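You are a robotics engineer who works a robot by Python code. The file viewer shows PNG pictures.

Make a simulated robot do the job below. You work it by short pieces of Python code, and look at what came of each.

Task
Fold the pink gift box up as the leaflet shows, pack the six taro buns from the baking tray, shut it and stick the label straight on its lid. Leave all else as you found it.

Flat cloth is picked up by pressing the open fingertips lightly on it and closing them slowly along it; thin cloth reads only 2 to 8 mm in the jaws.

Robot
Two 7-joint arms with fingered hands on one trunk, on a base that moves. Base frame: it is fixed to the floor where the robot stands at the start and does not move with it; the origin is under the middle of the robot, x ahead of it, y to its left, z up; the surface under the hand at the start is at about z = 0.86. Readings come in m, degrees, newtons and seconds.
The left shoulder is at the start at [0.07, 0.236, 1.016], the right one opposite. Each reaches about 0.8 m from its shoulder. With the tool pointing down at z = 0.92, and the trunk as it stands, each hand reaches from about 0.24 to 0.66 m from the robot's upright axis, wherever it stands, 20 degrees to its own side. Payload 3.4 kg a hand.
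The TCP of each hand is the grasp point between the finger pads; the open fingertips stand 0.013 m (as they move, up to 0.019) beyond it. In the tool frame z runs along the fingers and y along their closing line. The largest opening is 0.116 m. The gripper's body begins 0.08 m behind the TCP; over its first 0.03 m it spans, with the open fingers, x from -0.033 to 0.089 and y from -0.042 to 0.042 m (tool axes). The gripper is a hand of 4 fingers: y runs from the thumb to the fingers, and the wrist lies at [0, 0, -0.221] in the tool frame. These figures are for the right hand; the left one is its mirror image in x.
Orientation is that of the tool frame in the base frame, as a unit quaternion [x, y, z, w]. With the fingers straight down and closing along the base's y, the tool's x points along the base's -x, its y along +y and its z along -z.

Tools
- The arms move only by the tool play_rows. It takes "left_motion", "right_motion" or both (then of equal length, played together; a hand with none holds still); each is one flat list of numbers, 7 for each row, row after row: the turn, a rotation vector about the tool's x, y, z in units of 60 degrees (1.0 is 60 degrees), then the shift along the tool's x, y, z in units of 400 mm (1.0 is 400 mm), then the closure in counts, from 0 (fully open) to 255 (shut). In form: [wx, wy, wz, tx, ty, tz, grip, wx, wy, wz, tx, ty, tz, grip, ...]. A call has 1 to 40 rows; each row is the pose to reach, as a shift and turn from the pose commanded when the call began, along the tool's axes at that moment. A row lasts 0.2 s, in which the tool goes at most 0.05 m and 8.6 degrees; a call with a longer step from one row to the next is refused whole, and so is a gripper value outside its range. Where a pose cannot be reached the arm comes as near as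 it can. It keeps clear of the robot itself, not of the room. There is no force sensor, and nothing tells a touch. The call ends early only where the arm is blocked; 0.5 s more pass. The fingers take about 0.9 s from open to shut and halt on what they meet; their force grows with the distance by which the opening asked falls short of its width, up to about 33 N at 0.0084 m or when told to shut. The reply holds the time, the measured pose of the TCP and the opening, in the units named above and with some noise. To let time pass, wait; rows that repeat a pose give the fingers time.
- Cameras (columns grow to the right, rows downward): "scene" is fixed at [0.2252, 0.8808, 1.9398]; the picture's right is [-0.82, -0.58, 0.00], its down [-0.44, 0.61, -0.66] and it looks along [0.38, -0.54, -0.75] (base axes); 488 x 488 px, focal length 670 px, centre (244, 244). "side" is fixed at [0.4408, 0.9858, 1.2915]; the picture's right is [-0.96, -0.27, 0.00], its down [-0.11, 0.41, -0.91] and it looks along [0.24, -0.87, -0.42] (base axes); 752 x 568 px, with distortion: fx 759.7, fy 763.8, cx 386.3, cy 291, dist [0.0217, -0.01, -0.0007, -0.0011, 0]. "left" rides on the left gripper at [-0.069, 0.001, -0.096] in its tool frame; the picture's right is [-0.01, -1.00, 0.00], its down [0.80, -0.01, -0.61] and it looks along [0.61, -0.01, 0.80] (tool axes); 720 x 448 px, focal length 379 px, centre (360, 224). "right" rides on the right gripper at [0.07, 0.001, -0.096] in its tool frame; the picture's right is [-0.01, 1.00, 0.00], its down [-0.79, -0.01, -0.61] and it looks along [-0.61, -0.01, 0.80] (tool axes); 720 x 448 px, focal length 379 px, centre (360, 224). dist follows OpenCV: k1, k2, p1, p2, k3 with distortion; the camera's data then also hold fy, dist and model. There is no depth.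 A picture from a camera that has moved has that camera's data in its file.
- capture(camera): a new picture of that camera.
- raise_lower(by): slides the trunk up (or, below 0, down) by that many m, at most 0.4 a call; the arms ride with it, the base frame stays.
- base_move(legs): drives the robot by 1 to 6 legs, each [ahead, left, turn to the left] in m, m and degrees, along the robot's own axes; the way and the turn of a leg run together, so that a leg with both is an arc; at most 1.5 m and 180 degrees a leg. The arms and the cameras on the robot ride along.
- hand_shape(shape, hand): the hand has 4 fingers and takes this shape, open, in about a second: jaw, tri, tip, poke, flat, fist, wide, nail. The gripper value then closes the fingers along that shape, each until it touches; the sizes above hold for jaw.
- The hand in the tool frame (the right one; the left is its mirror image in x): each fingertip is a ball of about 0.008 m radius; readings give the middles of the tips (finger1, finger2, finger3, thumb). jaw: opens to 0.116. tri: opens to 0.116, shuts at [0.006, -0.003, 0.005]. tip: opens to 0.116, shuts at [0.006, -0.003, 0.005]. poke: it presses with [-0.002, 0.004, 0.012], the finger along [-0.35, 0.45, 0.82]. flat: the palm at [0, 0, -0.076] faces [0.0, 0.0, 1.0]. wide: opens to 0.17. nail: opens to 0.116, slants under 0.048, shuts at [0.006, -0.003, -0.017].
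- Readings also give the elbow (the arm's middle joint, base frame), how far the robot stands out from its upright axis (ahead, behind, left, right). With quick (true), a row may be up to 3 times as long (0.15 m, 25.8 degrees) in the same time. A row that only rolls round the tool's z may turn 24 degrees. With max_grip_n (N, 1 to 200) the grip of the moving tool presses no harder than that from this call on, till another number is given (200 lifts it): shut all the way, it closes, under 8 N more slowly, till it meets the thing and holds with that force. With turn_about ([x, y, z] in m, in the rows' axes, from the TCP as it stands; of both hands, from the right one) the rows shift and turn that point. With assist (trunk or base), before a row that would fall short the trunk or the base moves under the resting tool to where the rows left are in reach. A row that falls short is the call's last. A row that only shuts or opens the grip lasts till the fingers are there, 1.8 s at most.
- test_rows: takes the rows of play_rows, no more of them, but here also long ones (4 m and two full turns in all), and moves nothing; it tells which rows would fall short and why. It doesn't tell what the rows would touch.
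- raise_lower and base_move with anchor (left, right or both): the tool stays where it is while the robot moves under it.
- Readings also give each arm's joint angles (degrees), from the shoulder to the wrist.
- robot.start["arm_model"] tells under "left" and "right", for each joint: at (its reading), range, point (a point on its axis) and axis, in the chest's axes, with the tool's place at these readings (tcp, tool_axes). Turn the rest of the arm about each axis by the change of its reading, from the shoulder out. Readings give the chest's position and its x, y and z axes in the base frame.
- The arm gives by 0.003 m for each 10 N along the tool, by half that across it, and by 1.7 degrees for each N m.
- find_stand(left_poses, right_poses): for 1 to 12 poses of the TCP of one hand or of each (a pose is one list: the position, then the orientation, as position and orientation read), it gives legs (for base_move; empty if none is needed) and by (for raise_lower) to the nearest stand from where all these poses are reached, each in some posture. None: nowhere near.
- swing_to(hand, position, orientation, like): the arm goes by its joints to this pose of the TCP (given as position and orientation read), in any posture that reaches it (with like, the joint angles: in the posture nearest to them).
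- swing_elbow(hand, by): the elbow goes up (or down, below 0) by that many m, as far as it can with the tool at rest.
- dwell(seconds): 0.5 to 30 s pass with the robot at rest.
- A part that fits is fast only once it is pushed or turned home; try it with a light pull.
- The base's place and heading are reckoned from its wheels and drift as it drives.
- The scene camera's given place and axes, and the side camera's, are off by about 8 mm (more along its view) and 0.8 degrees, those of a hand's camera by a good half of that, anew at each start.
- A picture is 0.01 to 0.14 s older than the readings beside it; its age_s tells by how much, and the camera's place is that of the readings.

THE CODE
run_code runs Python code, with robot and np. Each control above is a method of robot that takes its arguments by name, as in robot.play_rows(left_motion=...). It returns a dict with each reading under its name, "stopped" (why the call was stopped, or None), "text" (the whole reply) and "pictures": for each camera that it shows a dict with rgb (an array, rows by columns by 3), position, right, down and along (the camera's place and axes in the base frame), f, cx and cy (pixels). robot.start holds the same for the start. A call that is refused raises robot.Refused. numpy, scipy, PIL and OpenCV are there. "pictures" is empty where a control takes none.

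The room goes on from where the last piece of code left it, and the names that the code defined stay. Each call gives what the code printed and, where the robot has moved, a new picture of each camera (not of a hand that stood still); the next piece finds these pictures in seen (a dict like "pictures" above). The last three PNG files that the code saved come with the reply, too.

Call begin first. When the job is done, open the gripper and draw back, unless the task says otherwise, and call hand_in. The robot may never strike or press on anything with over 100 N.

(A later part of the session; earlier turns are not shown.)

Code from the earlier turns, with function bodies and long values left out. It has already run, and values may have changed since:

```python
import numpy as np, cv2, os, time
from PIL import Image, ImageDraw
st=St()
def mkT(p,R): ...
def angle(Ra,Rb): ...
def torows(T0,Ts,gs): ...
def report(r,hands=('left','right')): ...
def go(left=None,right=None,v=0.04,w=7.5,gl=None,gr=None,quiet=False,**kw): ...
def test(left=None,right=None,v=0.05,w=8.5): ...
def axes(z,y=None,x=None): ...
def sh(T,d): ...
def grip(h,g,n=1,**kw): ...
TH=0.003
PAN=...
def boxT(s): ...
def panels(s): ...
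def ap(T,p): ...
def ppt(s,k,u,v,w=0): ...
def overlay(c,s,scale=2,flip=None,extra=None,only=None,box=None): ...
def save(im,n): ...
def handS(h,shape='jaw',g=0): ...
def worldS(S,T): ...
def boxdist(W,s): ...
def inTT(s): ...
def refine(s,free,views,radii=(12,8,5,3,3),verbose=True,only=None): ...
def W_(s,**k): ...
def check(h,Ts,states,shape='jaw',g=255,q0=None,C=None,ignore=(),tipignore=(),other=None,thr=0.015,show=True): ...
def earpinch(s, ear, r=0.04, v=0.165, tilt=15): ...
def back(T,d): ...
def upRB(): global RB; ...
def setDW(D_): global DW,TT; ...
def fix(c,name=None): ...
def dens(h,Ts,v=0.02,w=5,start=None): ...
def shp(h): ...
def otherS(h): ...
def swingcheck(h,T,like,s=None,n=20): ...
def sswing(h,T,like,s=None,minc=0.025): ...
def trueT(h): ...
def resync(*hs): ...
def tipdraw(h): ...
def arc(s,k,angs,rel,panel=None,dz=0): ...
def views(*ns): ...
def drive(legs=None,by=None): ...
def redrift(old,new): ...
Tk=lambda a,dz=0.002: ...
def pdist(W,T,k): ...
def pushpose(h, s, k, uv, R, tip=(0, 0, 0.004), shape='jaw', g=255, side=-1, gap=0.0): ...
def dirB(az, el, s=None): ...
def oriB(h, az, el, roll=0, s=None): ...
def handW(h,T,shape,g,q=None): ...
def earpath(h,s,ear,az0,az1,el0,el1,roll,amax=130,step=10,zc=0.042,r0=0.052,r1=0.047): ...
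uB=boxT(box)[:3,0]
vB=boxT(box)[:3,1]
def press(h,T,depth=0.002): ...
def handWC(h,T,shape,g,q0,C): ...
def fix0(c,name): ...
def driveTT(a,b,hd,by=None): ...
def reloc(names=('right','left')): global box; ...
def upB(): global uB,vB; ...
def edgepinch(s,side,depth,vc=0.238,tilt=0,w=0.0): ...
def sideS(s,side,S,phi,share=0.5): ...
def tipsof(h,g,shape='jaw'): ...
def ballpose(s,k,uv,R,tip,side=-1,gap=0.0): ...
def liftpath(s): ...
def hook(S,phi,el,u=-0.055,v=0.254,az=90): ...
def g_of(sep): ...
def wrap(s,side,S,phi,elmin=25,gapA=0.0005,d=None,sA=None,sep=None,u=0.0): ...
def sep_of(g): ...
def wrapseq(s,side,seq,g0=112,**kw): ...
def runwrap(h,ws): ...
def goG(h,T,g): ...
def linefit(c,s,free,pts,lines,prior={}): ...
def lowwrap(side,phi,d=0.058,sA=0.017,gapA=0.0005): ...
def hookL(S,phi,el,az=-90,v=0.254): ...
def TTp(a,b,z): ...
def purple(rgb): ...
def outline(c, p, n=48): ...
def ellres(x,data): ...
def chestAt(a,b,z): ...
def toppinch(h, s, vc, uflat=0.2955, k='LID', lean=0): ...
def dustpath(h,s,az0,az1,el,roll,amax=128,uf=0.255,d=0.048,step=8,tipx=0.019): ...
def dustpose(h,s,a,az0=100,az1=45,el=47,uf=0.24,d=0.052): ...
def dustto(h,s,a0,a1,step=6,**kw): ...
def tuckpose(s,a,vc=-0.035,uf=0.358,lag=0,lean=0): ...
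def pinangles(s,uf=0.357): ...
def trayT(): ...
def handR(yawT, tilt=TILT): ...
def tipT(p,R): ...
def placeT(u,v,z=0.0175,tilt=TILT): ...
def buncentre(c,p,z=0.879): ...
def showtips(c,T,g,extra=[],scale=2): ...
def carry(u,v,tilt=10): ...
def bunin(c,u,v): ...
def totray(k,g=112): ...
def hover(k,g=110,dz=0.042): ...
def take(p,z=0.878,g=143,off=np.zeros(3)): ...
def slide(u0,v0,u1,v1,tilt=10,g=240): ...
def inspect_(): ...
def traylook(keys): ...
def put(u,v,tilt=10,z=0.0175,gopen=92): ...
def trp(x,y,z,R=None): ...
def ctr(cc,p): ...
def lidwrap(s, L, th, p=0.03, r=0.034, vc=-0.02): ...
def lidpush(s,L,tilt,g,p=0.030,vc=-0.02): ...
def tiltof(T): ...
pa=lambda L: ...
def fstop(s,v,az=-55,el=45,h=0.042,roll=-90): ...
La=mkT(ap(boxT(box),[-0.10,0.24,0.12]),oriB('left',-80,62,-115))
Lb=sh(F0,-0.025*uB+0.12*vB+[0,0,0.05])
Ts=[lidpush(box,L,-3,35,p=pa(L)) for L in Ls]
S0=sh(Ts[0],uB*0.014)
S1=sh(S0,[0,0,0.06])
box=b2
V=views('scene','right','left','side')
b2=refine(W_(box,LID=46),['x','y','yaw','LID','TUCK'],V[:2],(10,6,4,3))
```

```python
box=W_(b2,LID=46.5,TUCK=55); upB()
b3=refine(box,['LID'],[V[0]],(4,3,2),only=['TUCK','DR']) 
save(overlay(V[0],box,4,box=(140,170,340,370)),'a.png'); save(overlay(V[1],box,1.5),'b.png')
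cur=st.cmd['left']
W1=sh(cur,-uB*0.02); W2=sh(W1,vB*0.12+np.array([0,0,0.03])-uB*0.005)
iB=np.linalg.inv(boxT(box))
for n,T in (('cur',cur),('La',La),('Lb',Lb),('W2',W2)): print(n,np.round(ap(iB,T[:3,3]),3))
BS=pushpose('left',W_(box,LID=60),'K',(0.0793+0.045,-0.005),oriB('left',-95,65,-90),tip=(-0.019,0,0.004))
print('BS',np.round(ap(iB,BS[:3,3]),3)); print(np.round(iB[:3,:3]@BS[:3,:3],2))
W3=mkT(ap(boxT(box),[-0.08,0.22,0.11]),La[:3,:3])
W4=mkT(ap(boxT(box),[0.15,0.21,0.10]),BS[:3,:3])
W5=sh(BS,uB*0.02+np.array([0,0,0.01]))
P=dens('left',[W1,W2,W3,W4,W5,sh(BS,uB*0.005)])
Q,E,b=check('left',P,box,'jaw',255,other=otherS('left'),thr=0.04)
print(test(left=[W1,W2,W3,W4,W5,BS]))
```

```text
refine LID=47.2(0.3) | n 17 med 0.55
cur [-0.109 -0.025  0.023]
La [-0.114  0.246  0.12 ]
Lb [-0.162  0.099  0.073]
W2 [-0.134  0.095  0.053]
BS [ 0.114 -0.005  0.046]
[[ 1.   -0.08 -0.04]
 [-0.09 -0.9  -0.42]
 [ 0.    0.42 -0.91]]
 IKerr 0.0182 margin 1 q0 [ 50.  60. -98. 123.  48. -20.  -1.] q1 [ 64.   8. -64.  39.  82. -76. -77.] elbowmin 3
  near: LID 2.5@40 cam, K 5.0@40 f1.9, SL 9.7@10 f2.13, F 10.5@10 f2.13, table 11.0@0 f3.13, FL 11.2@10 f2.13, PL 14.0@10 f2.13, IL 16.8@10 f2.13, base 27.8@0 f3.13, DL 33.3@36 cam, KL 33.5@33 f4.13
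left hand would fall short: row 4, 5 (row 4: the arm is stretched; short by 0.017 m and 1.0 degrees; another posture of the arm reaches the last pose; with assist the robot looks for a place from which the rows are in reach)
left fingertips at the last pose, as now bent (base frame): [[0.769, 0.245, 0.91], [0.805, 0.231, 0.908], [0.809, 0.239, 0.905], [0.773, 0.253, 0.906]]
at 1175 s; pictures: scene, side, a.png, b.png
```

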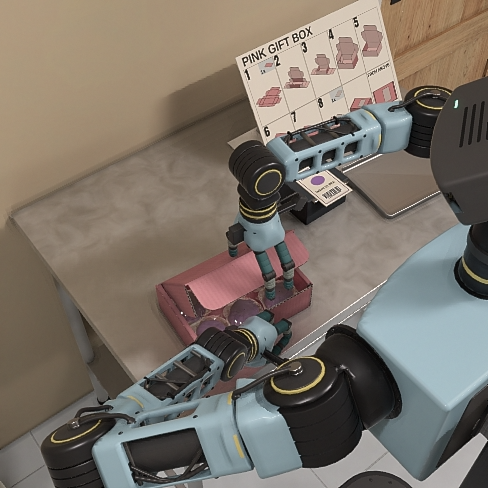

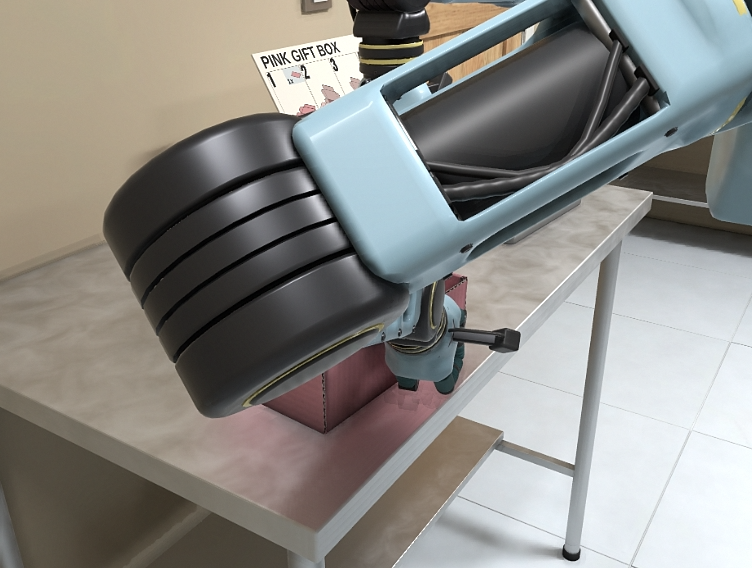

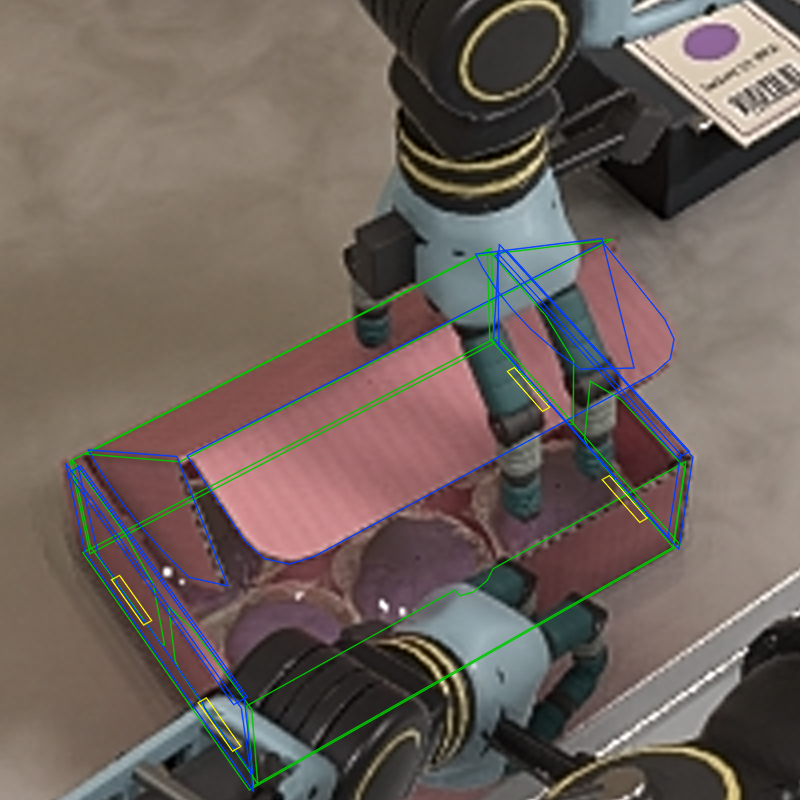

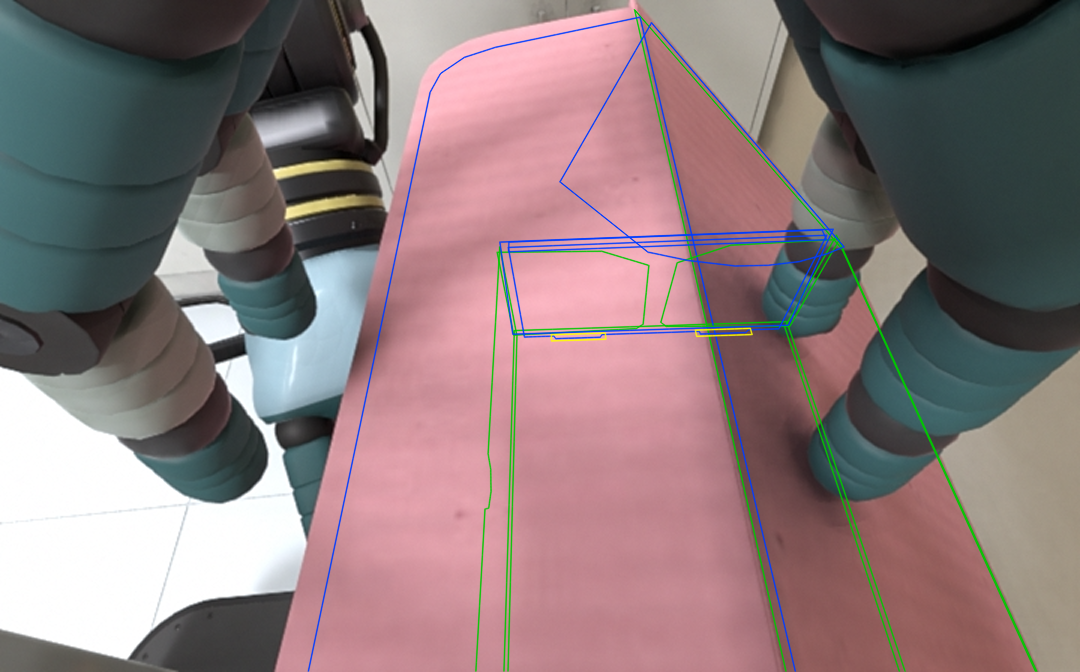

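```python
box=W_(box,LID=47,TUCK=54.5)
S60=W_(box,LID=60)
W2=sh(W1,vB*0.12+np.array([0,0,0.03])-uB*0.02)
for (u4,v4,z4,el) in [(0.125,0.17,0.07,55),(0.125,0.16,0.06,50),(0.13,0.16,0.10,55)]:
    W4=mkT(ap(boxT(box),[u4,v4,z4]),oriB('left',-85,el,-90))
    W3=mkT(ap(boxT(box),[-0.08,0.22,0.10]),La[:3,:3])
    W3b=mkT(ap(boxT(box),[0.05,0.21,0.09]),oriB('left',-85,el,-90))
    W5=sh(BS,uB*0.012)
    path=[W1,W2,W3,W3b,W4,W5,sh(BS,uB*0.004)]
    P=dens('left',path)
    Q,E,b=check('left',P,S60,'jaw',255,other=handW('right',lidpush(box,60,-3,35,p=0.03),'jaw',35),thr=0.03,ignore=())
    print(test(left=path)[:200])
```

```text
IKerr 0.0000 margin 17 q0 [ 50.  60. -98. 123.  48. -20.  -1.] q1 [ 64.   9. -66.  39.  83. -75. -77.] elbowmin 32
  near: K 4.0@38 f1.9, LID 4.7@38 f1.9, TUCK 10.8@0 palm, table 11.0@0 f3.13, KL 13.8@33 f4.6, SL 16.1@32 f4.8, DL 16.8@33 f4.6, F 17.8@0 f2.6, FL 19.1@10 f2.13, PL 20.3@33 f4.5, IL 20.6@33 f4.5, base 27.8@0 f3.13, other 29.7@0 
every row is in reach
left fingertips at the last pose, as now bent (base frame): [[0.773, 0.243, 0.91], [0.808, 0.229, 0.909], [0.812, 0.238, 0.905], [0.777, 0.252, 0.906]]
 IKerr 0.0000 margin 17 q0 [ 50.  60. -98. 123.  48. -20.  -1.] q1 [ 64.   9. -65.  39.  83. -76. -77.] elbowmin 29
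  near: K 4.0@38 f1.9, LID 4.7@38 f1.9, TUCK 10.8@0 palm, table 11.0@0 f3.13, KL 13.4@33 f4.5, SL 15.8@32 f4.7, DL 15.9@33 f4.5, F 17.8@0 f2.6, FL 19.1@10 f2.13, PL 20.3@33 f4.5, IL 20.3@33 f4.5, base 27.8@0 f3.13, other 29.7@0 
every row is in reach
left fingertips at the last pose, as now bent (base frame): [[0.773, 0.243, 0.91], [0.808, 0.229, 0.909], [0.812, 0.238, 0.905], [0.777, 0.252, 0.906]]
 IKerr 0.0000 margin 17 q0 [ 50.  60. -98. 123.  48. -20.  -1.] q1 [ 65.   9. -66.  39.  84. -75. -77.] elbowmin 32
  near: K 4.0@38 f1.9, LID 4.7@38 f1.9, TUCK 10.8@0 palm, table 11.0@0 f3.13, F 17.8@0 f2.6, KL 18.9@33 f4.6, SL 18.9@10 f2.13, FL 19.1@10 f2.13, DL 19.2@33 f4.7, PL 23.3@11 f2.13, IL 24.1@33 f4.6, base 27.8@0 f3.13, other 29.7@0 
every row is in reach
left fingertips at the last pose, as now bent (base frame): [[0.773, 0.243, 0.91], [0.808, 0.229, 0.909], [0.812, 0.238, 0.905], [0.777, 0.252, 0.906]]
at 1175 s; pictures: scene, side
```

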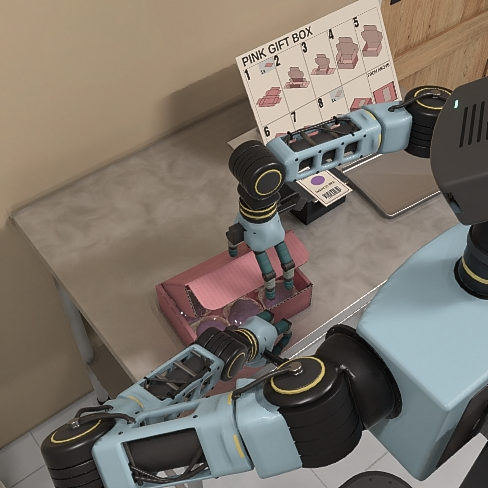

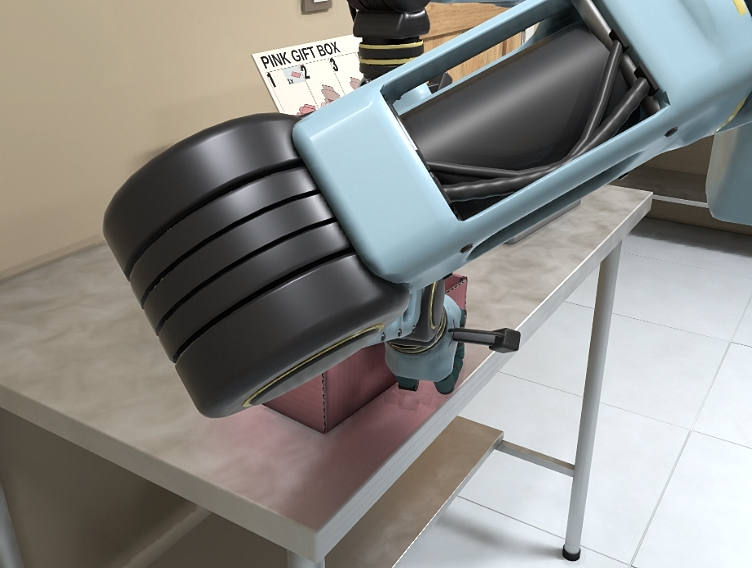

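```python
r=go(left=[W1],v=0.008)
r=go(left=[W2,W3],v=0.03,w=7)
V=views('scene','side','right','left')
b2=refine(box,['x','y','yaw','LID','TUCK'],V[:3],(4,3,3))
print(inTT(b2))
save(overlay(V[1],b2,2,box=(180,130,560,470)),'a.png')
```

```text
left p [0.5573 0.3145 0.8875] err mm [1.5 1.1 2.9] deg 0.1 gap 0.0001 q [54.3, 59.2, -102.2, 123.4, 45.5, -19.4, 3.5]
left p [0.6889 0.5233 0.9638] err mm [-0.5 -1.2  2. ] deg 0.2 gap 0.0001 q [84.7, 82.0, -104.4, 110.4, 110.0, -59.5, -95.7]
refine x=0.6847(0.3) y=0.2909(0.3) yaw=-21.9(0.2) LID=46.8(0.6) TUCK=56.4(4.8) | n 353 med 0.80
[ 0.1365 -0.2353]
at 1179 s; pictures: scene, left, side, a.png
```

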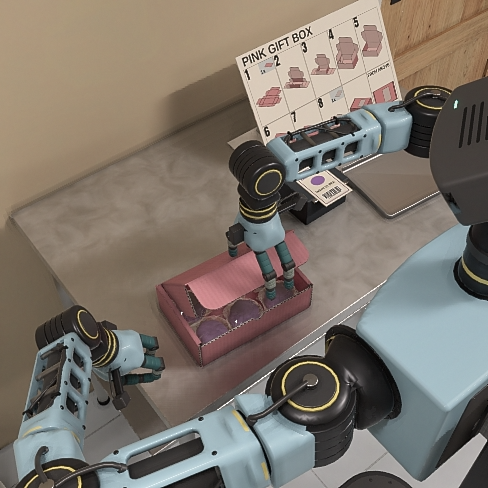

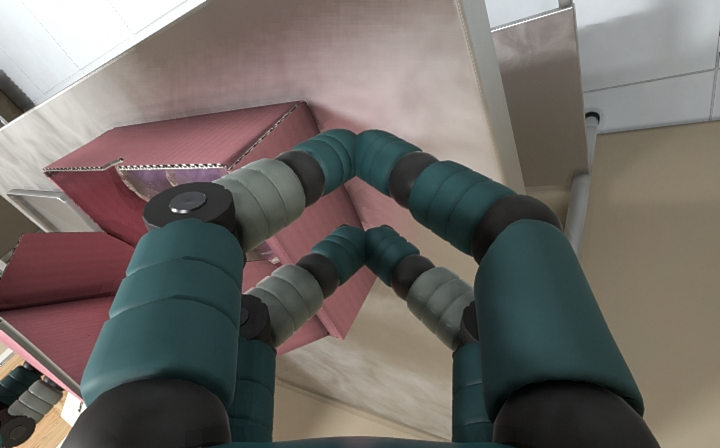

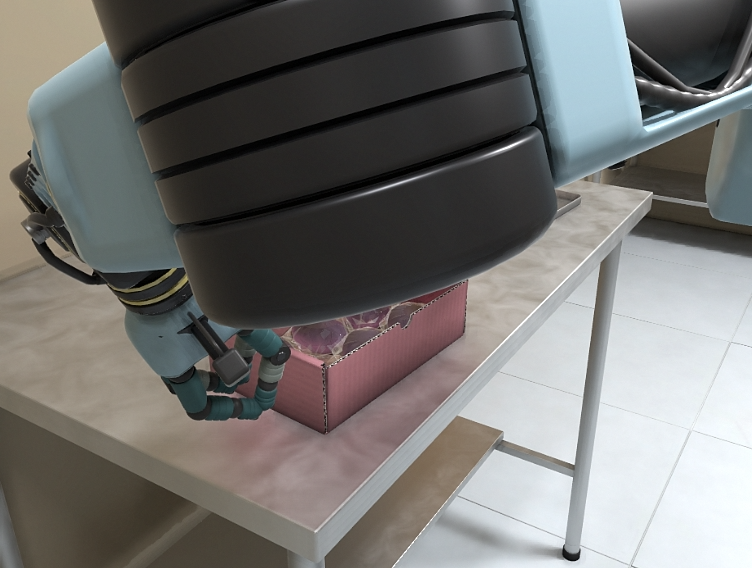

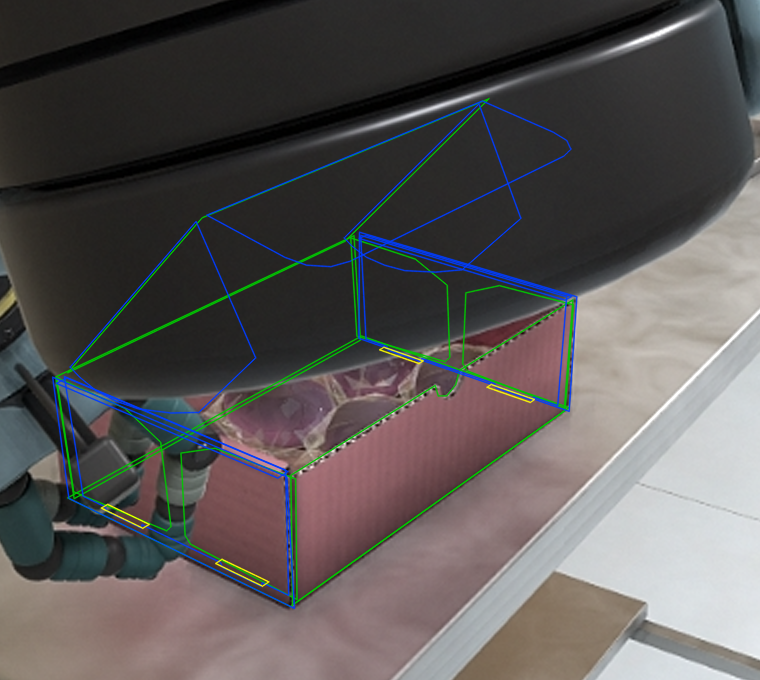

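```python
box=W_(b2,LID=47,TUCK=55,yaw=-21.6); upB(); iB=np.linalg.inv(boxT(box))
def tipof(s):
    a=ap(np.linalg.inv(boxT(s)),ppt(s,'TUCK',0.3733,0,-TH)); b=ap(np.linalg.inv(boxT(s)),ppt(s,'TUCK',0.3733,0,0)); return np.round(a[[0,2]],4),np.round(b[[0,2]],4)
print('cur',np.round(ap(iB,st.cmd['right'][:3,3]),4),tiltof(st.cmd['right']))
for L,th in [(55,50),(60,50),(60,56),(60,70),(60,85),(60,101),(64,101),(68,101),(72,100),(75,99),(78,97),(80,95)]:
    T,g=lidwrap(box,L,th); S=W_(box,LID=L,TUCK=th)
    d=boxdist(worldS(handS('right','jaw',g),T),S)
    print(L,th,np.round(ap(iB,T[:3,3]),4),'tilt %.1f g %.0f'%(tiltof(T),g),'tip',tipof(S),{k:(round(v[0]*1000,1),v[1]) for k,v in d.items() if v[0]<0.02})
print('front wall top inner',np.round(ap(iB,ppt(box,'F',-0.0793-0.0725,0.06,0)),4))
print(PAN['TUCK'][3]); print(PAN['DL'][3])
```

```text
cur [-0.0547 -0.0211  0.1755] -2.9998472864228276
55 50 [-0.0409 -0.02    0.1655] tilt -11.4 g 144 tip (array([-0.1056,  0.1523]), array([-0.105 ,  0.1493])) {'LID': (0.1, 41), 'TUCK': (0.1, 27)}
60 50 [-0.0487 -0.02    0.1544] tilt -6.4 g 144 tip (array([-0.112 ,  0.1355]), array([-0.1112,  0.1327])) {'LID': (0.1, 55), 'TUCK': (0.1, 13)}
60 56 [-0.0488 -0.02    0.1526] tilt -3.3 g 145 tip (array([-0.1097,  0.1288]), array([-0.1086,  0.1261])) {'LID': (0.1, 55), 'TUCK': (0.1, 13)}
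60 70 [-0.0484 -0.02    0.1484] tilt 4.2 g 150 tip (array([-0.1018,  0.1143]), array([-0.1   ,  0.1119])) {'LID': (0.1, 41), 'TUCK': (0.1, 13)}
60 85 [-0.0469 -0.02    0.1443] tilt 12.2 g 157 tip (array([-0.0896,  0.1015]), array([-0.0873,  0.0996])) {'LID': (0.1, 41), 'TUCK': (0.1, 13)}
60 101 [-0.0441 -0.02    0.1405] tilt 20.8 g 168 tip (array([-0.0735,  0.0917]), array([-0.0707,  0.0906])) {'LID': (0.1, 41), 'TUCK': (0.1, 13)}
64 101 [-0.0487 -0.02    0.1315] tilt 24.8 g 168 tip (array([-0.0746,  0.0807]), array([-0.0717,  0.0798])) {'LID': (0.1, 41), 'TUCK': (0.1, 13)}
68 101 [-0.0527 -0.02    0.1222] tilt 28.8 g 168 tip (array([-0.075 ,  0.0697]), array([-0.072,  0.069])) {'LID': (0.1, 41), 'TUCK': (0.1, 13)}
72 100 [-0.0562 -0.02    0.1127] tilt 32.2 g 167 tip (array([-0.0757,  0.0589]), array([-0.0728,  0.0584])) {'F': (14.7, 13), 'LID': (0.1, 41), 'TUCK': (0.1, 13)}
75 99 [-0.0585 -0.02    0.1056] tilt 34.7 g 166 tip (array([-0.0761,  0.0508]), array([-0.0731,  0.0504])) {'F': (6.4, 13), 'LID': (0.1, 41), 'TUCK': (0.1, 13)}
78 97 [-0.0607 -0.02    0.0984] tilt 36.6 g 165 tip (array([-0.0772,  0.0429]), array([-0.0742,  0.0425])) {'F': (-1.6, 13), 'LID': (0.1, 41), 'TUCK': (0.1, 13)}
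80 95 [-0.0621 -0.02    0.0937] tilt 37.5 g 163 tip (array([-0.0785,  0.0377]), array([-0.0755,  0.0372])) {'F': (-6.8, 13), 'LID': (0.1, 41), 'TUCK': (0.1, 13)}
front wall top inner [-0.0803  0.06    0.071 ]
[(0.3055, -0.1075), (0.353, -0.1075), (0.3635, -0.105), (0.371, -0.0975), (0.3733, -0.087), (0.3733, 0.087), (0.371, 0.0975), (0.3635, 0.105), (0.353, 0.1075), (0.3055, 0.1075)]
[(0.1535, 0.1118), (0.155, 0.119), (0.16, 0.1305), (0.169, 0.142), (0.1805, 0.153), (0.2005, 0.1662), (0.219, 0.1757), (0.277, 0.1757), (0.299, 0.1118)]
at 1179 s; pictures: none, as the robot has not moved
```

```python
seq=[(50,50),(53,70),(56,90),(60,115)]
Ts=[lidpush(box,L,-3,g,p=min(0.030,pa(L))) for L,g in seq]
Q,E,b=check('right',Ts,[W_(box,LID=L) for L,g in seq],'jaw',[g for L,g in seq],other=otherS('right'),thr=0.03,tipignore=('LID',))
r=go(right=Ts,gr=[g for L,g in seq],v=0.004)
V=views('scene','side','right','left')
b2=refine(W_(box,LID=60),['x','y','yaw'],V[:2],(5,3,3))
print(inTT(b2))
save(overlay(V[0],b2,4,box=(140,170,340,370)),'a.png'); save(overlay(V[2],b2,1.5),'b.png')
print(st.last['right_fingertips'])
```

```text
IKerr 0.0000 margin 26 q0 [ 88.  10. -91.  91.  91. -89. -95.] q1 [ 89.   9. -95.  90.  92. -85. -95.] elbowmin 90
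  near: LID_tip 0.1@3 f4.13, TUCK 3.0@1 f1.13, LID 10.0@0 f3.11
right p [0.6235 0.2935 1.0158] err mm [-2.   0.7  1.2] deg 1.1 gap 0.0925 q [82.5, 10.3, -88.0, 92.2, 84.6, -90.9, -94.0]
refine x=0.6938(0.3) y=0.2883(0.3) yaw=-22.0(0.2) | n 302 med 0.76
[ 0.146  -0.2352]
[[0.0187, 0.0521, 0.0052], [-0.018, 0.052, 0.0062], [-0.0186, -0.0532, 0.005], [0.0186, -0.053, 0.0053]]
at 1182 s; pictures: scene, right, side, a.png, b.png
```

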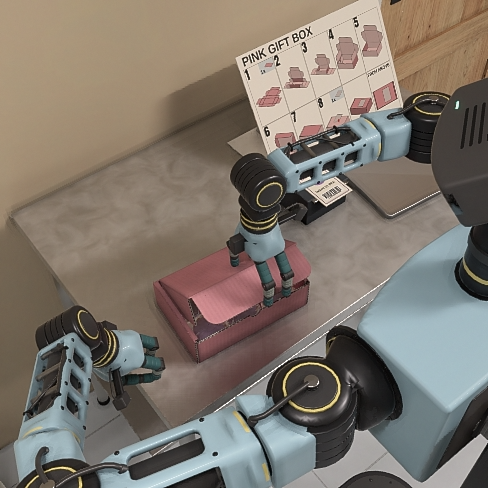

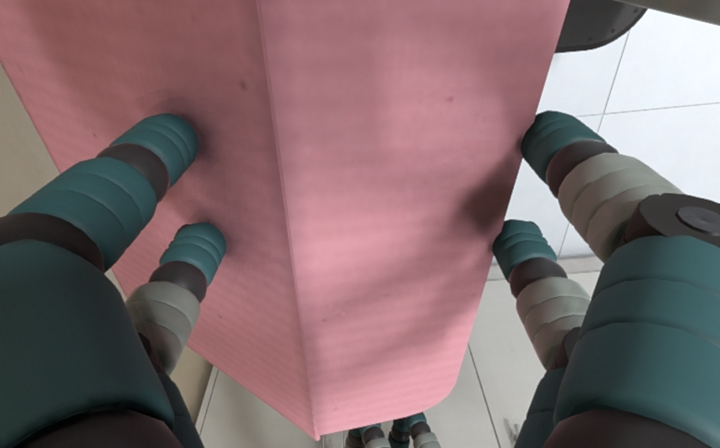

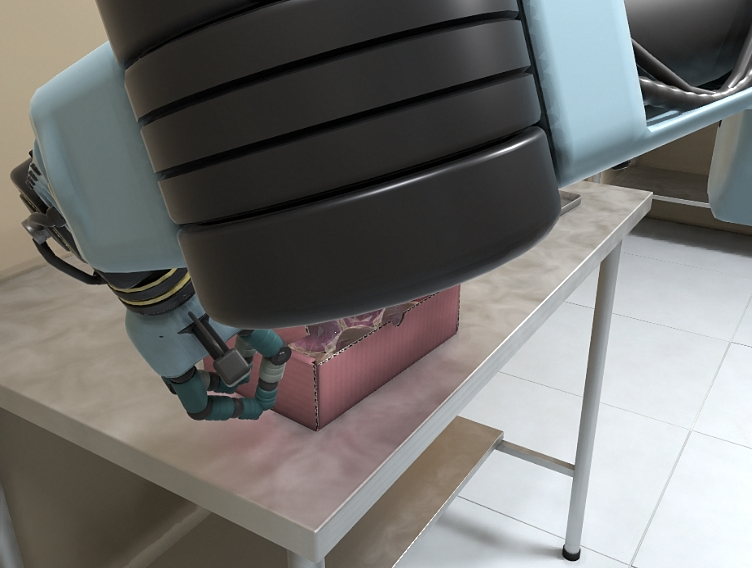

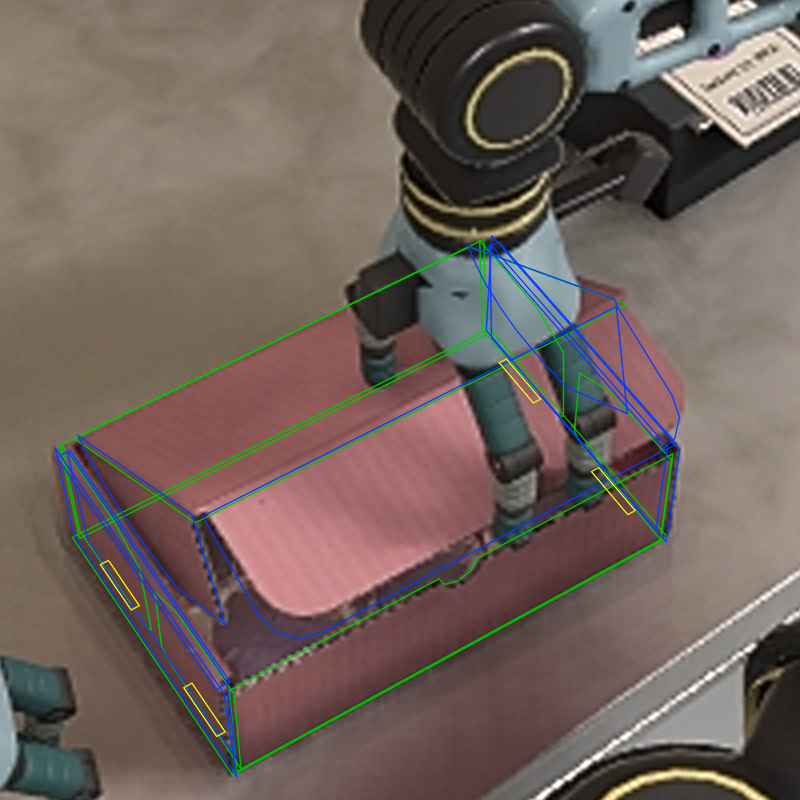

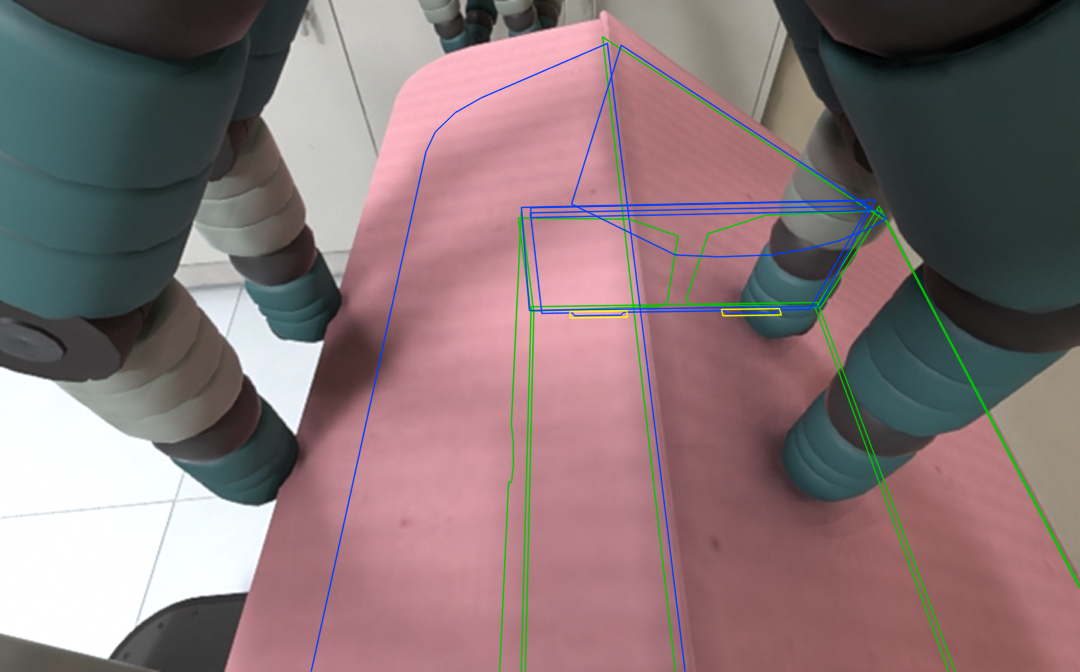

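```python
r=grip('right',54,n=3)
print(r['right_fingertips'],r['right_finger_gap'])
V=views('scene','side','right','left')
b3=refine(W_(b2,LID=57,TUCK=54),['x','y','yaw'],V[:2],(5,3,3))
b3=refine(b3,['LID','TUCK'],[V[0],V[2]],(10,6,4,3),only=['TUCK','LID'])
save(overlay(V[0],b3,4,box=(140,170,340,370)),'a.png'); save(overlay(V[2],b3,1.5),'b.png')
resync('right')
iB=np.linalg.inv(boxT(b3)); T=st.cmd['right']
print(np.round(ap(iB@T,np.array(st.last['right_fingertips'])),4))
for k in ('LID','TUCK'): print(k,np.round(ap(np.linalg.inv(panels(b3)[k])@T,np.array(st.last['right_fingertips'])),4))
```

```text
[[0.0187, 0.0521, 0.0052], [-0.018, 0.052, 0.0062], [-0.0186, -0.0532, 0.005], [0.0186, -0.053, 0.0053]] 0.0926
refine x=0.6937(0.3) y=0.2888(0.3) yaw=-22.1(0.2) | n 309 med 0.72
refine LID=58.6(0.9) TUCK=46.2(7.0) | n 41 med 1.40
resync right [-1.5  1.2  2.4] 1.07
[[-0.1185 -0.0408  0.1517]
 [-0.119  -0.0041  0.1508]
 [-0.0138 -0.0021  0.1484]
 [-0.0135 -0.0393  0.148 ]]
LID [[ 0.3634 -0.0408  0.0446]
 [ 0.3633 -0.0041  0.0456]
 [ 0.275  -0.0021 -0.0116]
 [ 0.2745 -0.0393 -0.0115]]
TUCK [[ 0.3789 -0.0408 -0.0114]
 [ 0.3795 -0.0041 -0.0106]
 [ 0.2771 -0.0021  0.0135]
 [ 0.2769 -0.0393  0.0139]]
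at 1183 s; pictures: scene, side, a.png, b.png
```

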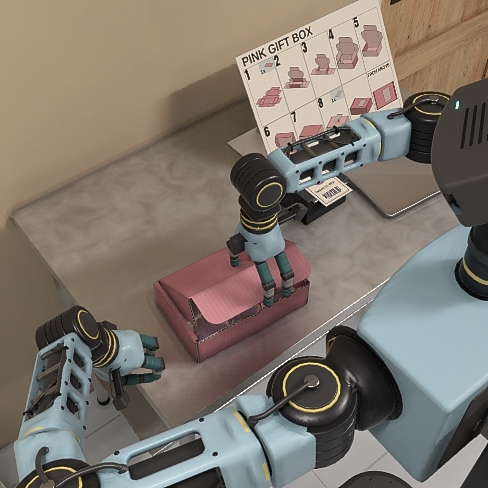

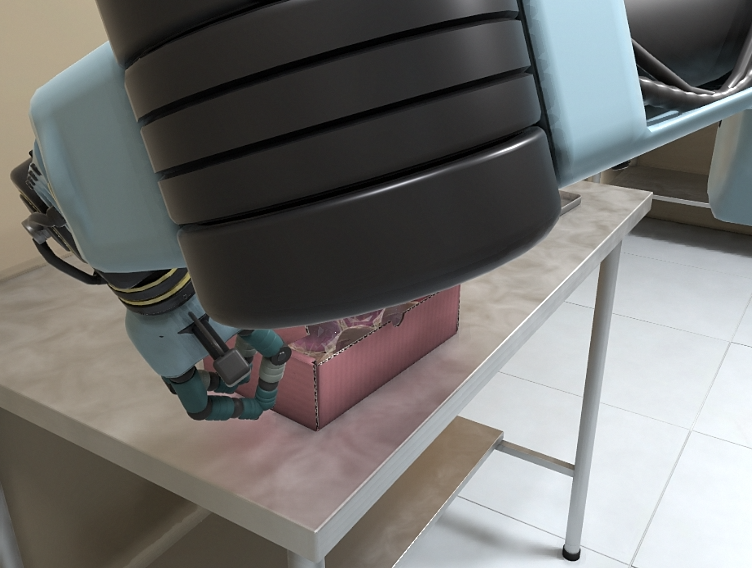

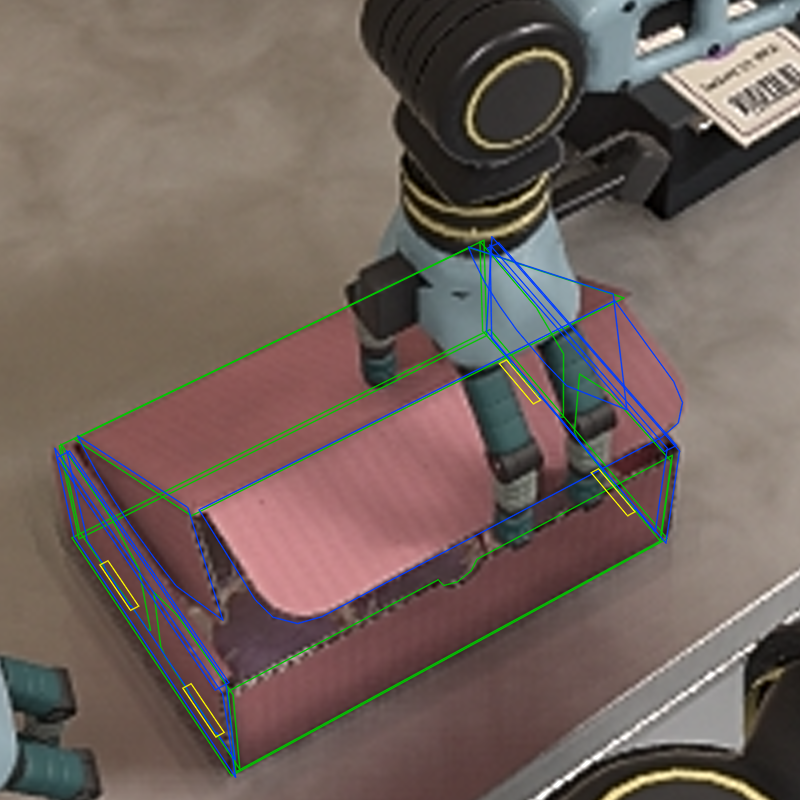

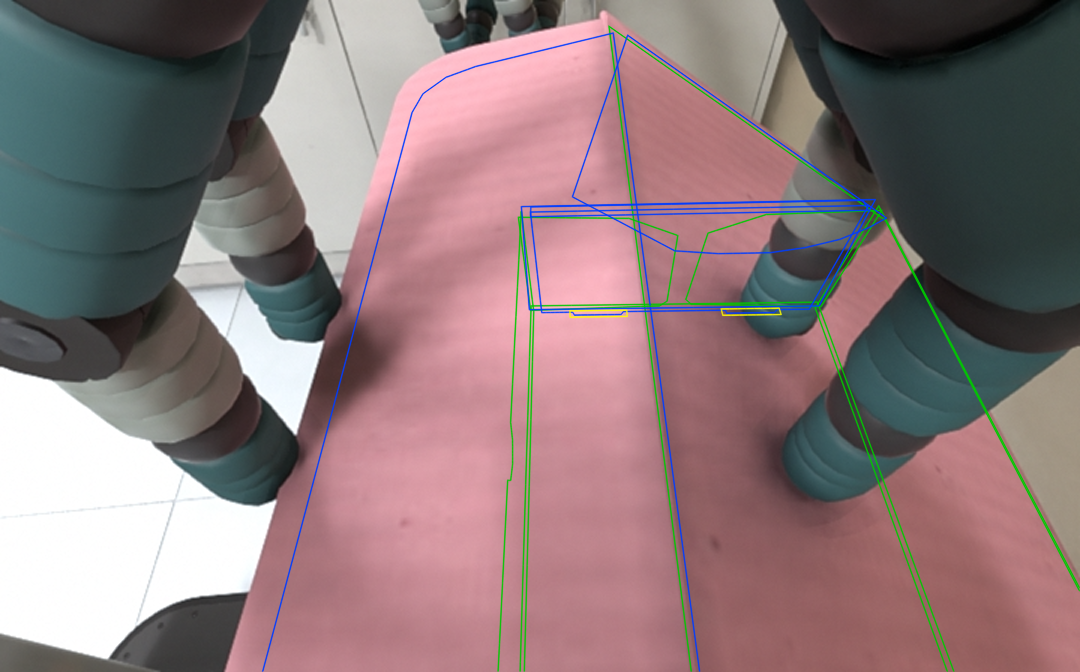

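```python
box=W_(b3,LID=58.3,TUCK=48); upB(); iB=np.linalg.inv(boxT(box))
hs=lambda g:0.0655-0.0575*g/255
Tn=st.cmd['right']; A0=ap(Tn,[0,-0.0531,0.005])
def fromA(A,tilt,g,s=None):
    B_=boxT(s or box)[:3,:3]; t=np.radians(tilt)
    z=B_@np.array([np.sin(t),0,-np.cos(t)]); f=B_@np.array([np.cos(t),0,np.sin(t)]); R=axes(z,x=-B_[:,1])
    return tipT(A-f*hs(g),R)
print(tiltof(Tn), np.round((fromA(A0,tiltof(Tn),54)[:3,3]-Tn[:3,3])*1000,1), angle(fromA(A0,tiltof(Tn),54)[:3,:3],Tn[:3,:3]))
seq=[(-2.5,40),(-4,30),(-10,30),(-18,35)]
Ts=[fromA(A0,t,g) for t,g in seq]
Q,E,b=check('right',Ts,W_(box,TUCK=45),'jaw',[g for t,g in seq],other=otherS('right'),thr=0.03,tipignore=('LID',))
for T,(t,g) in zip(Ts,seq): print(t,g,np.round(boxdist(worldS(handS('right','jaw',g),T),W_(box,TUCK=45))['TUCK'][0]*1000,1))
print(test(right=Ts)[:100])
BS=pushpose('left',W_(box,LID=60),'K',(0.0793+0.045,-0.005),oriB('left',-95,65,-90),tip=(-0.019,0,0.004))
W4=mkT(ap(boxT(box),[0.122,0.16,0.09]),oriB('left',-85,52,-90))
W3b=mkT(ap(boxT(box),[0.04,0.21,0.09]),oriB('left',-85,52,-90))
W5=sh(BS,uB*0.010)
path=[W3b,W4,W5,sh(BS,uB*0.003)]
Q,E,b=check('left',dens('left',path),box,'jaw',255,other=handW('right',Ts[-1],'jaw',35),thr=0.04)
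print(test(left=path)[:200])
```

```text
-1.9775282874537585 [0.1 0.8 0. ] 0.7961076233325779
 IKerr 0.0000 margin 22 q0 [ 86.   9. -91.  91.  88. -88. -93.] q1 [  87.    6.  -91.   76.  105.  -93. -105.] elbowmin 76
  near: LID_tip 0.2@3 f3.13, TUCK 8.9@0 f1.13, LID 10.5@1 f3.11
-2.5 40 8.9
-4 30 14.2
-10 30 20.6
-18 35 23.8
every row is in reach
right fingertips at the last pose, as now bent (base frame): [[0.569, 0.296, 1
 IKerr 0.0003 margin 16 q0 [ 76.  78. -95. 104. 112. -61. -95.] q1 [ 66.   4. -64.  30.  83. -76. -82.] elbowmin 18
  near: K 3.0@21 f1.9, LID 3.7@21 f1.9, KL 11.8@15 f4.8, DL 13.5@15 f4.9, SL 13.8@15 f4.7, PL 17.9@15 f4.7, IL 18.1@15 f4.8, other 32.7@20 , table 35.5@20 f3.13, base 36.6@21 f4.13
every row is in reach
left fingertips at the last pose, as now bent (base frame): [[0.78, 0.241, 0.91], [0.815, 0.226, 0.909], [0.819, 0.234, 0.905], [0.784, 0.249, 0.906]]
at 1183 s; pictures: scene, side
```

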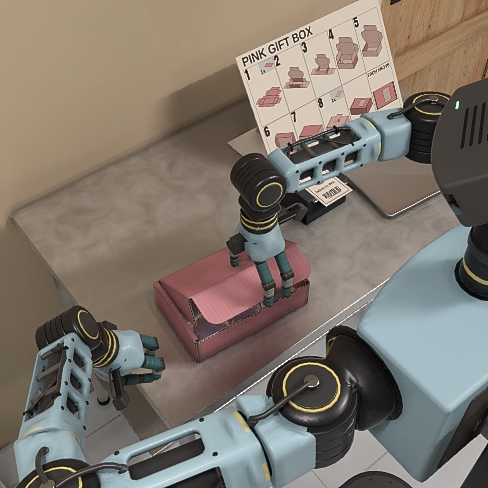

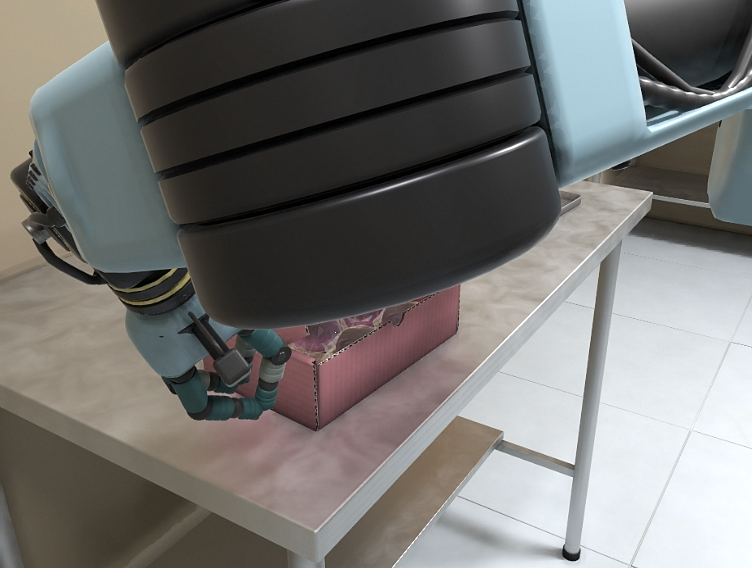

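```python
def rowsG(h,Ts,gs,**kw):
    r=robot.play_rows(**{h+'_motion':torows(st.cmd[h],Ts,gs)},**kw); st.last=r; st.cmd[h]=Ts[-1]; st.grip[h]=gs[-1]; report(r,[h]); print(r[h+'_fingertips']); return r
seq=[(-2.5,44),(-3,34),(-4,24),(-6,24),(-8,24),(-10,24),(-12,24),(-14,24),(-16,24),(-18,24)]
r=rowsG('right',[fromA(A0,t,g) for t,g in seq],[g for t,g in seq])
V=views('scene','side','right')
b3=refine(W_(box,LID=58,TUCK=50),['x','y','yaw'],V[:2],(5,3,3))
b3=refine(b3,['LID','TUCK'],[V[0],V[2]],(10,6,4,3),only=['TUCK','LID'])
save(overlay(V[0],b3,4,box=(140,170,340,370)),'a.png'); save(overlay(V[2],b3,1.5),'b.png')
```

```text
right p [0.6232 0.2937 1.0295] err mm [ 1.4 -2.  -4. ] deg 0.8 gap 0.1047 q [80.0, 6.5, -82.9, 76.9, 97.0, -98.1, -103.7]
[[0.0188, 0.0599, 0.0051], [-0.0188, 0.0593, 0.0048], [-0.0194, -0.062, 0.0039], [0.0189, -0.0608, 0.0043]]
refine x=0.6816(0.2) y=0.2936(0.3) yaw=-22.4(0.1) | n 337 med 0.75
refine LID=55.7(0.4) TUCK=47.6(0.5) | n 51 med 0.76
at 1186 s; pictures: scene, right, side, a.png, b.png
```

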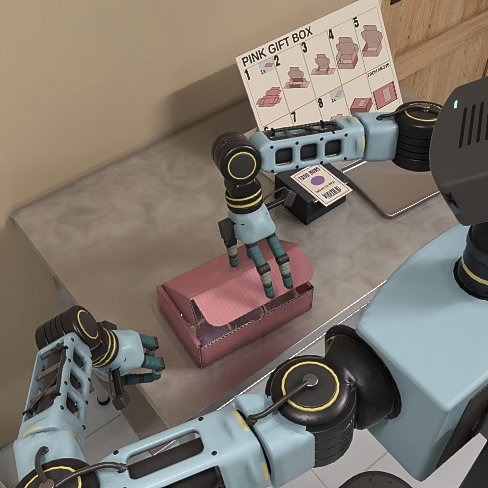

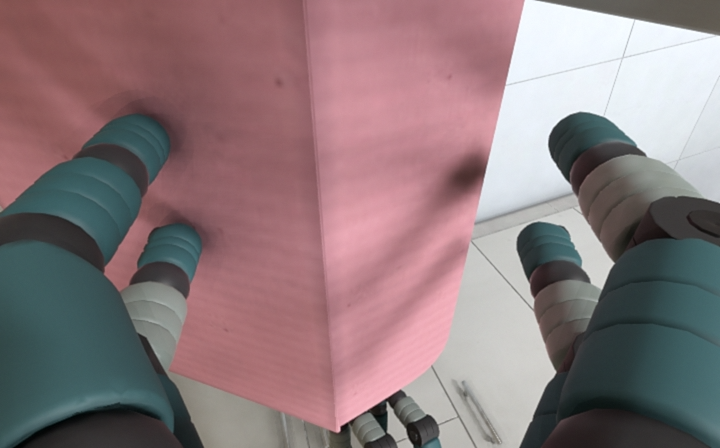

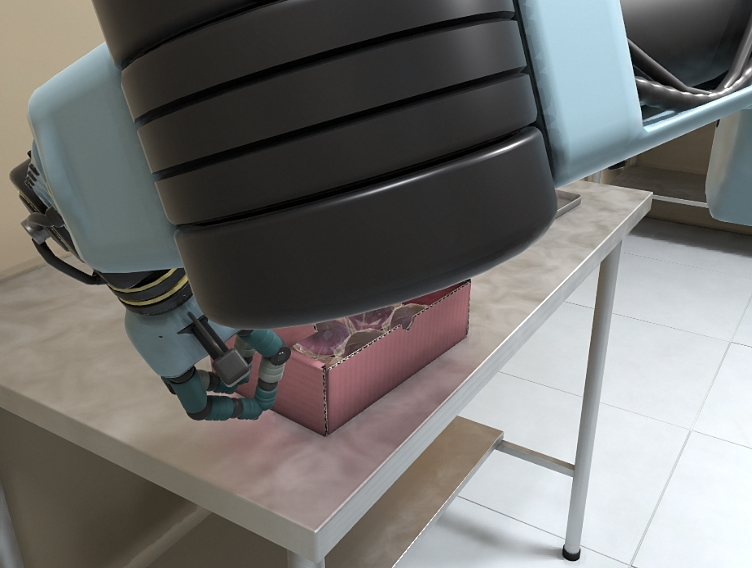

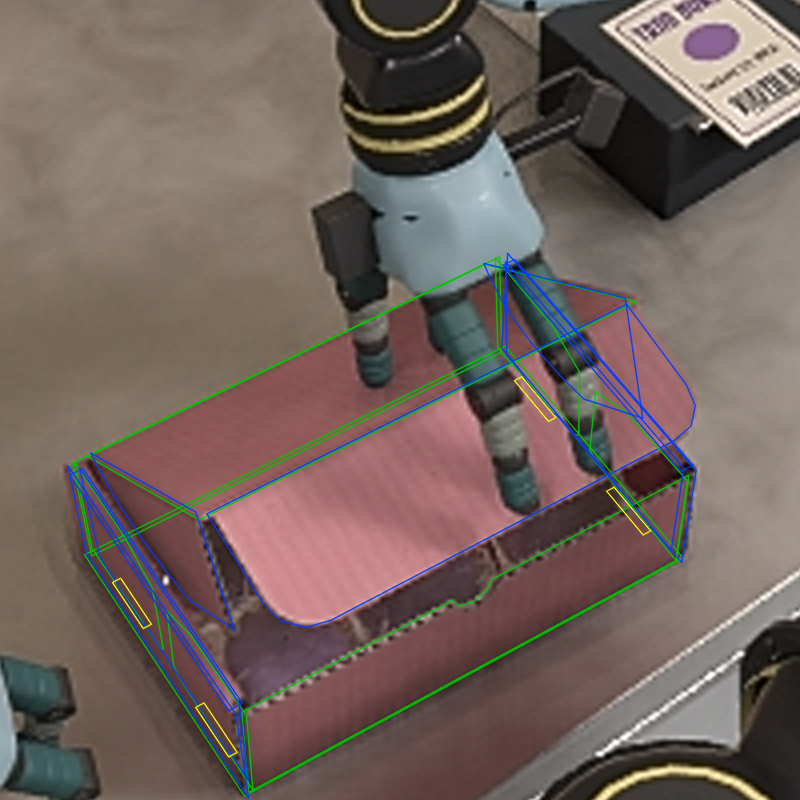

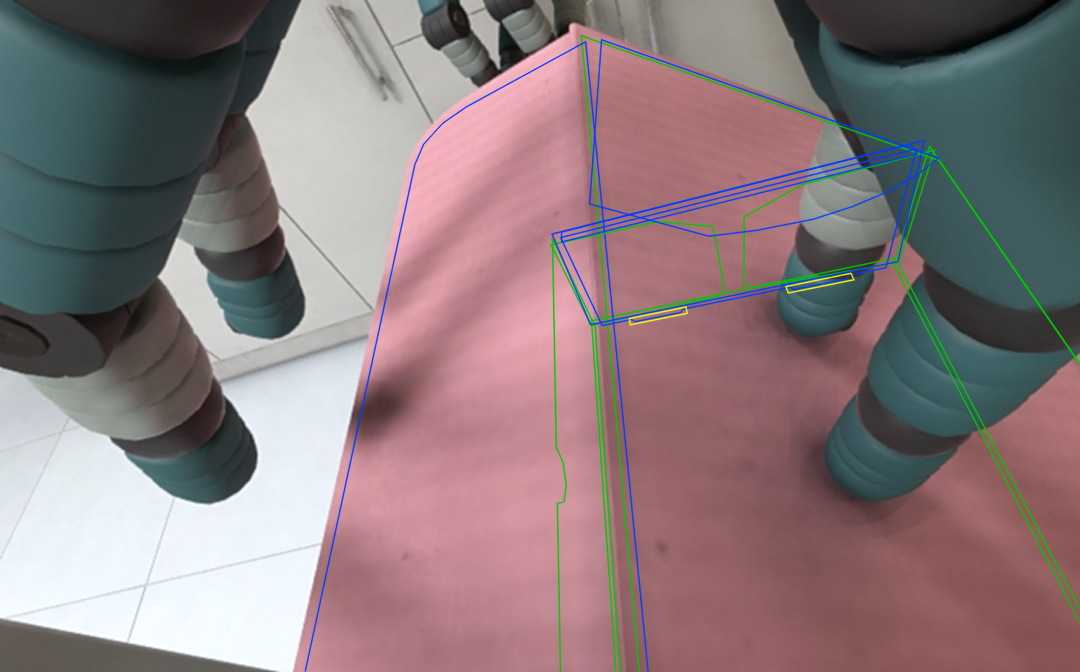

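```python
box=W_(b3); upB(); iB=np.linalg.inv(boxT(box)); resync('right')
Tn=st.cmd['right']; ft=np.array(st.last['right_fingertips'])
for k in ('LID','TUCK'): print(k,np.round(ap(np.linalg.inv(panels(box)[k])@Tn,ft),4).tolist())
A0=ap(Tn,[0,-hs(24),0.005]); t0=tiltof(Tn); print('tilt',t0)
gs=list(range(24,141,9))[1:]+[140]
gs=[33,42,51,60,69,78,87,96,105,114,123,132,140]
d=np.array([0,0,0.]);
Ts=[Tn@mkT([0,-(hs(24)-hs(g)),0],np.eye(3)) for g in gs]
for T,g in list(zip(Ts,gs))[::3]: 
    dd=boxdist(worldS(handS('right','jaw',g),T),box); print(g,np.round(dd['TUCK'][0]*1000,1),dd['TUCK'][1],np.round(dd['LID'][0]*1000,1),dd['LID'][1])
print(test(right=Ts)[:60])
```

```text
resync right [ 2.7 -0.  -3.9] 0.69
LID [[0.3739, -0.0387, 0.0273], [0.3735, -0.0011, 0.0268], [0.2588, -0.0013, -0.0121], [0.2591, -0.039, -0.0114]]
TUCK [[0.3729, -0.0387, -0.0326], [0.3722, -0.0011, -0.0326], [0.2662, -0.0013, 0.0258], [0.2669, -0.039, 0.0261]]
tilt -18.641587966122348
33 20.1 13 0.2 55
60 14.1 13 0.2 55
87 8.2 13 0.2 55
114 2.3 13 0.2 55
140 -3.4 13 0.2 55
every row is in reach
right fingertips at the last pose, as
at 1186 s; pictures: scene, side
```

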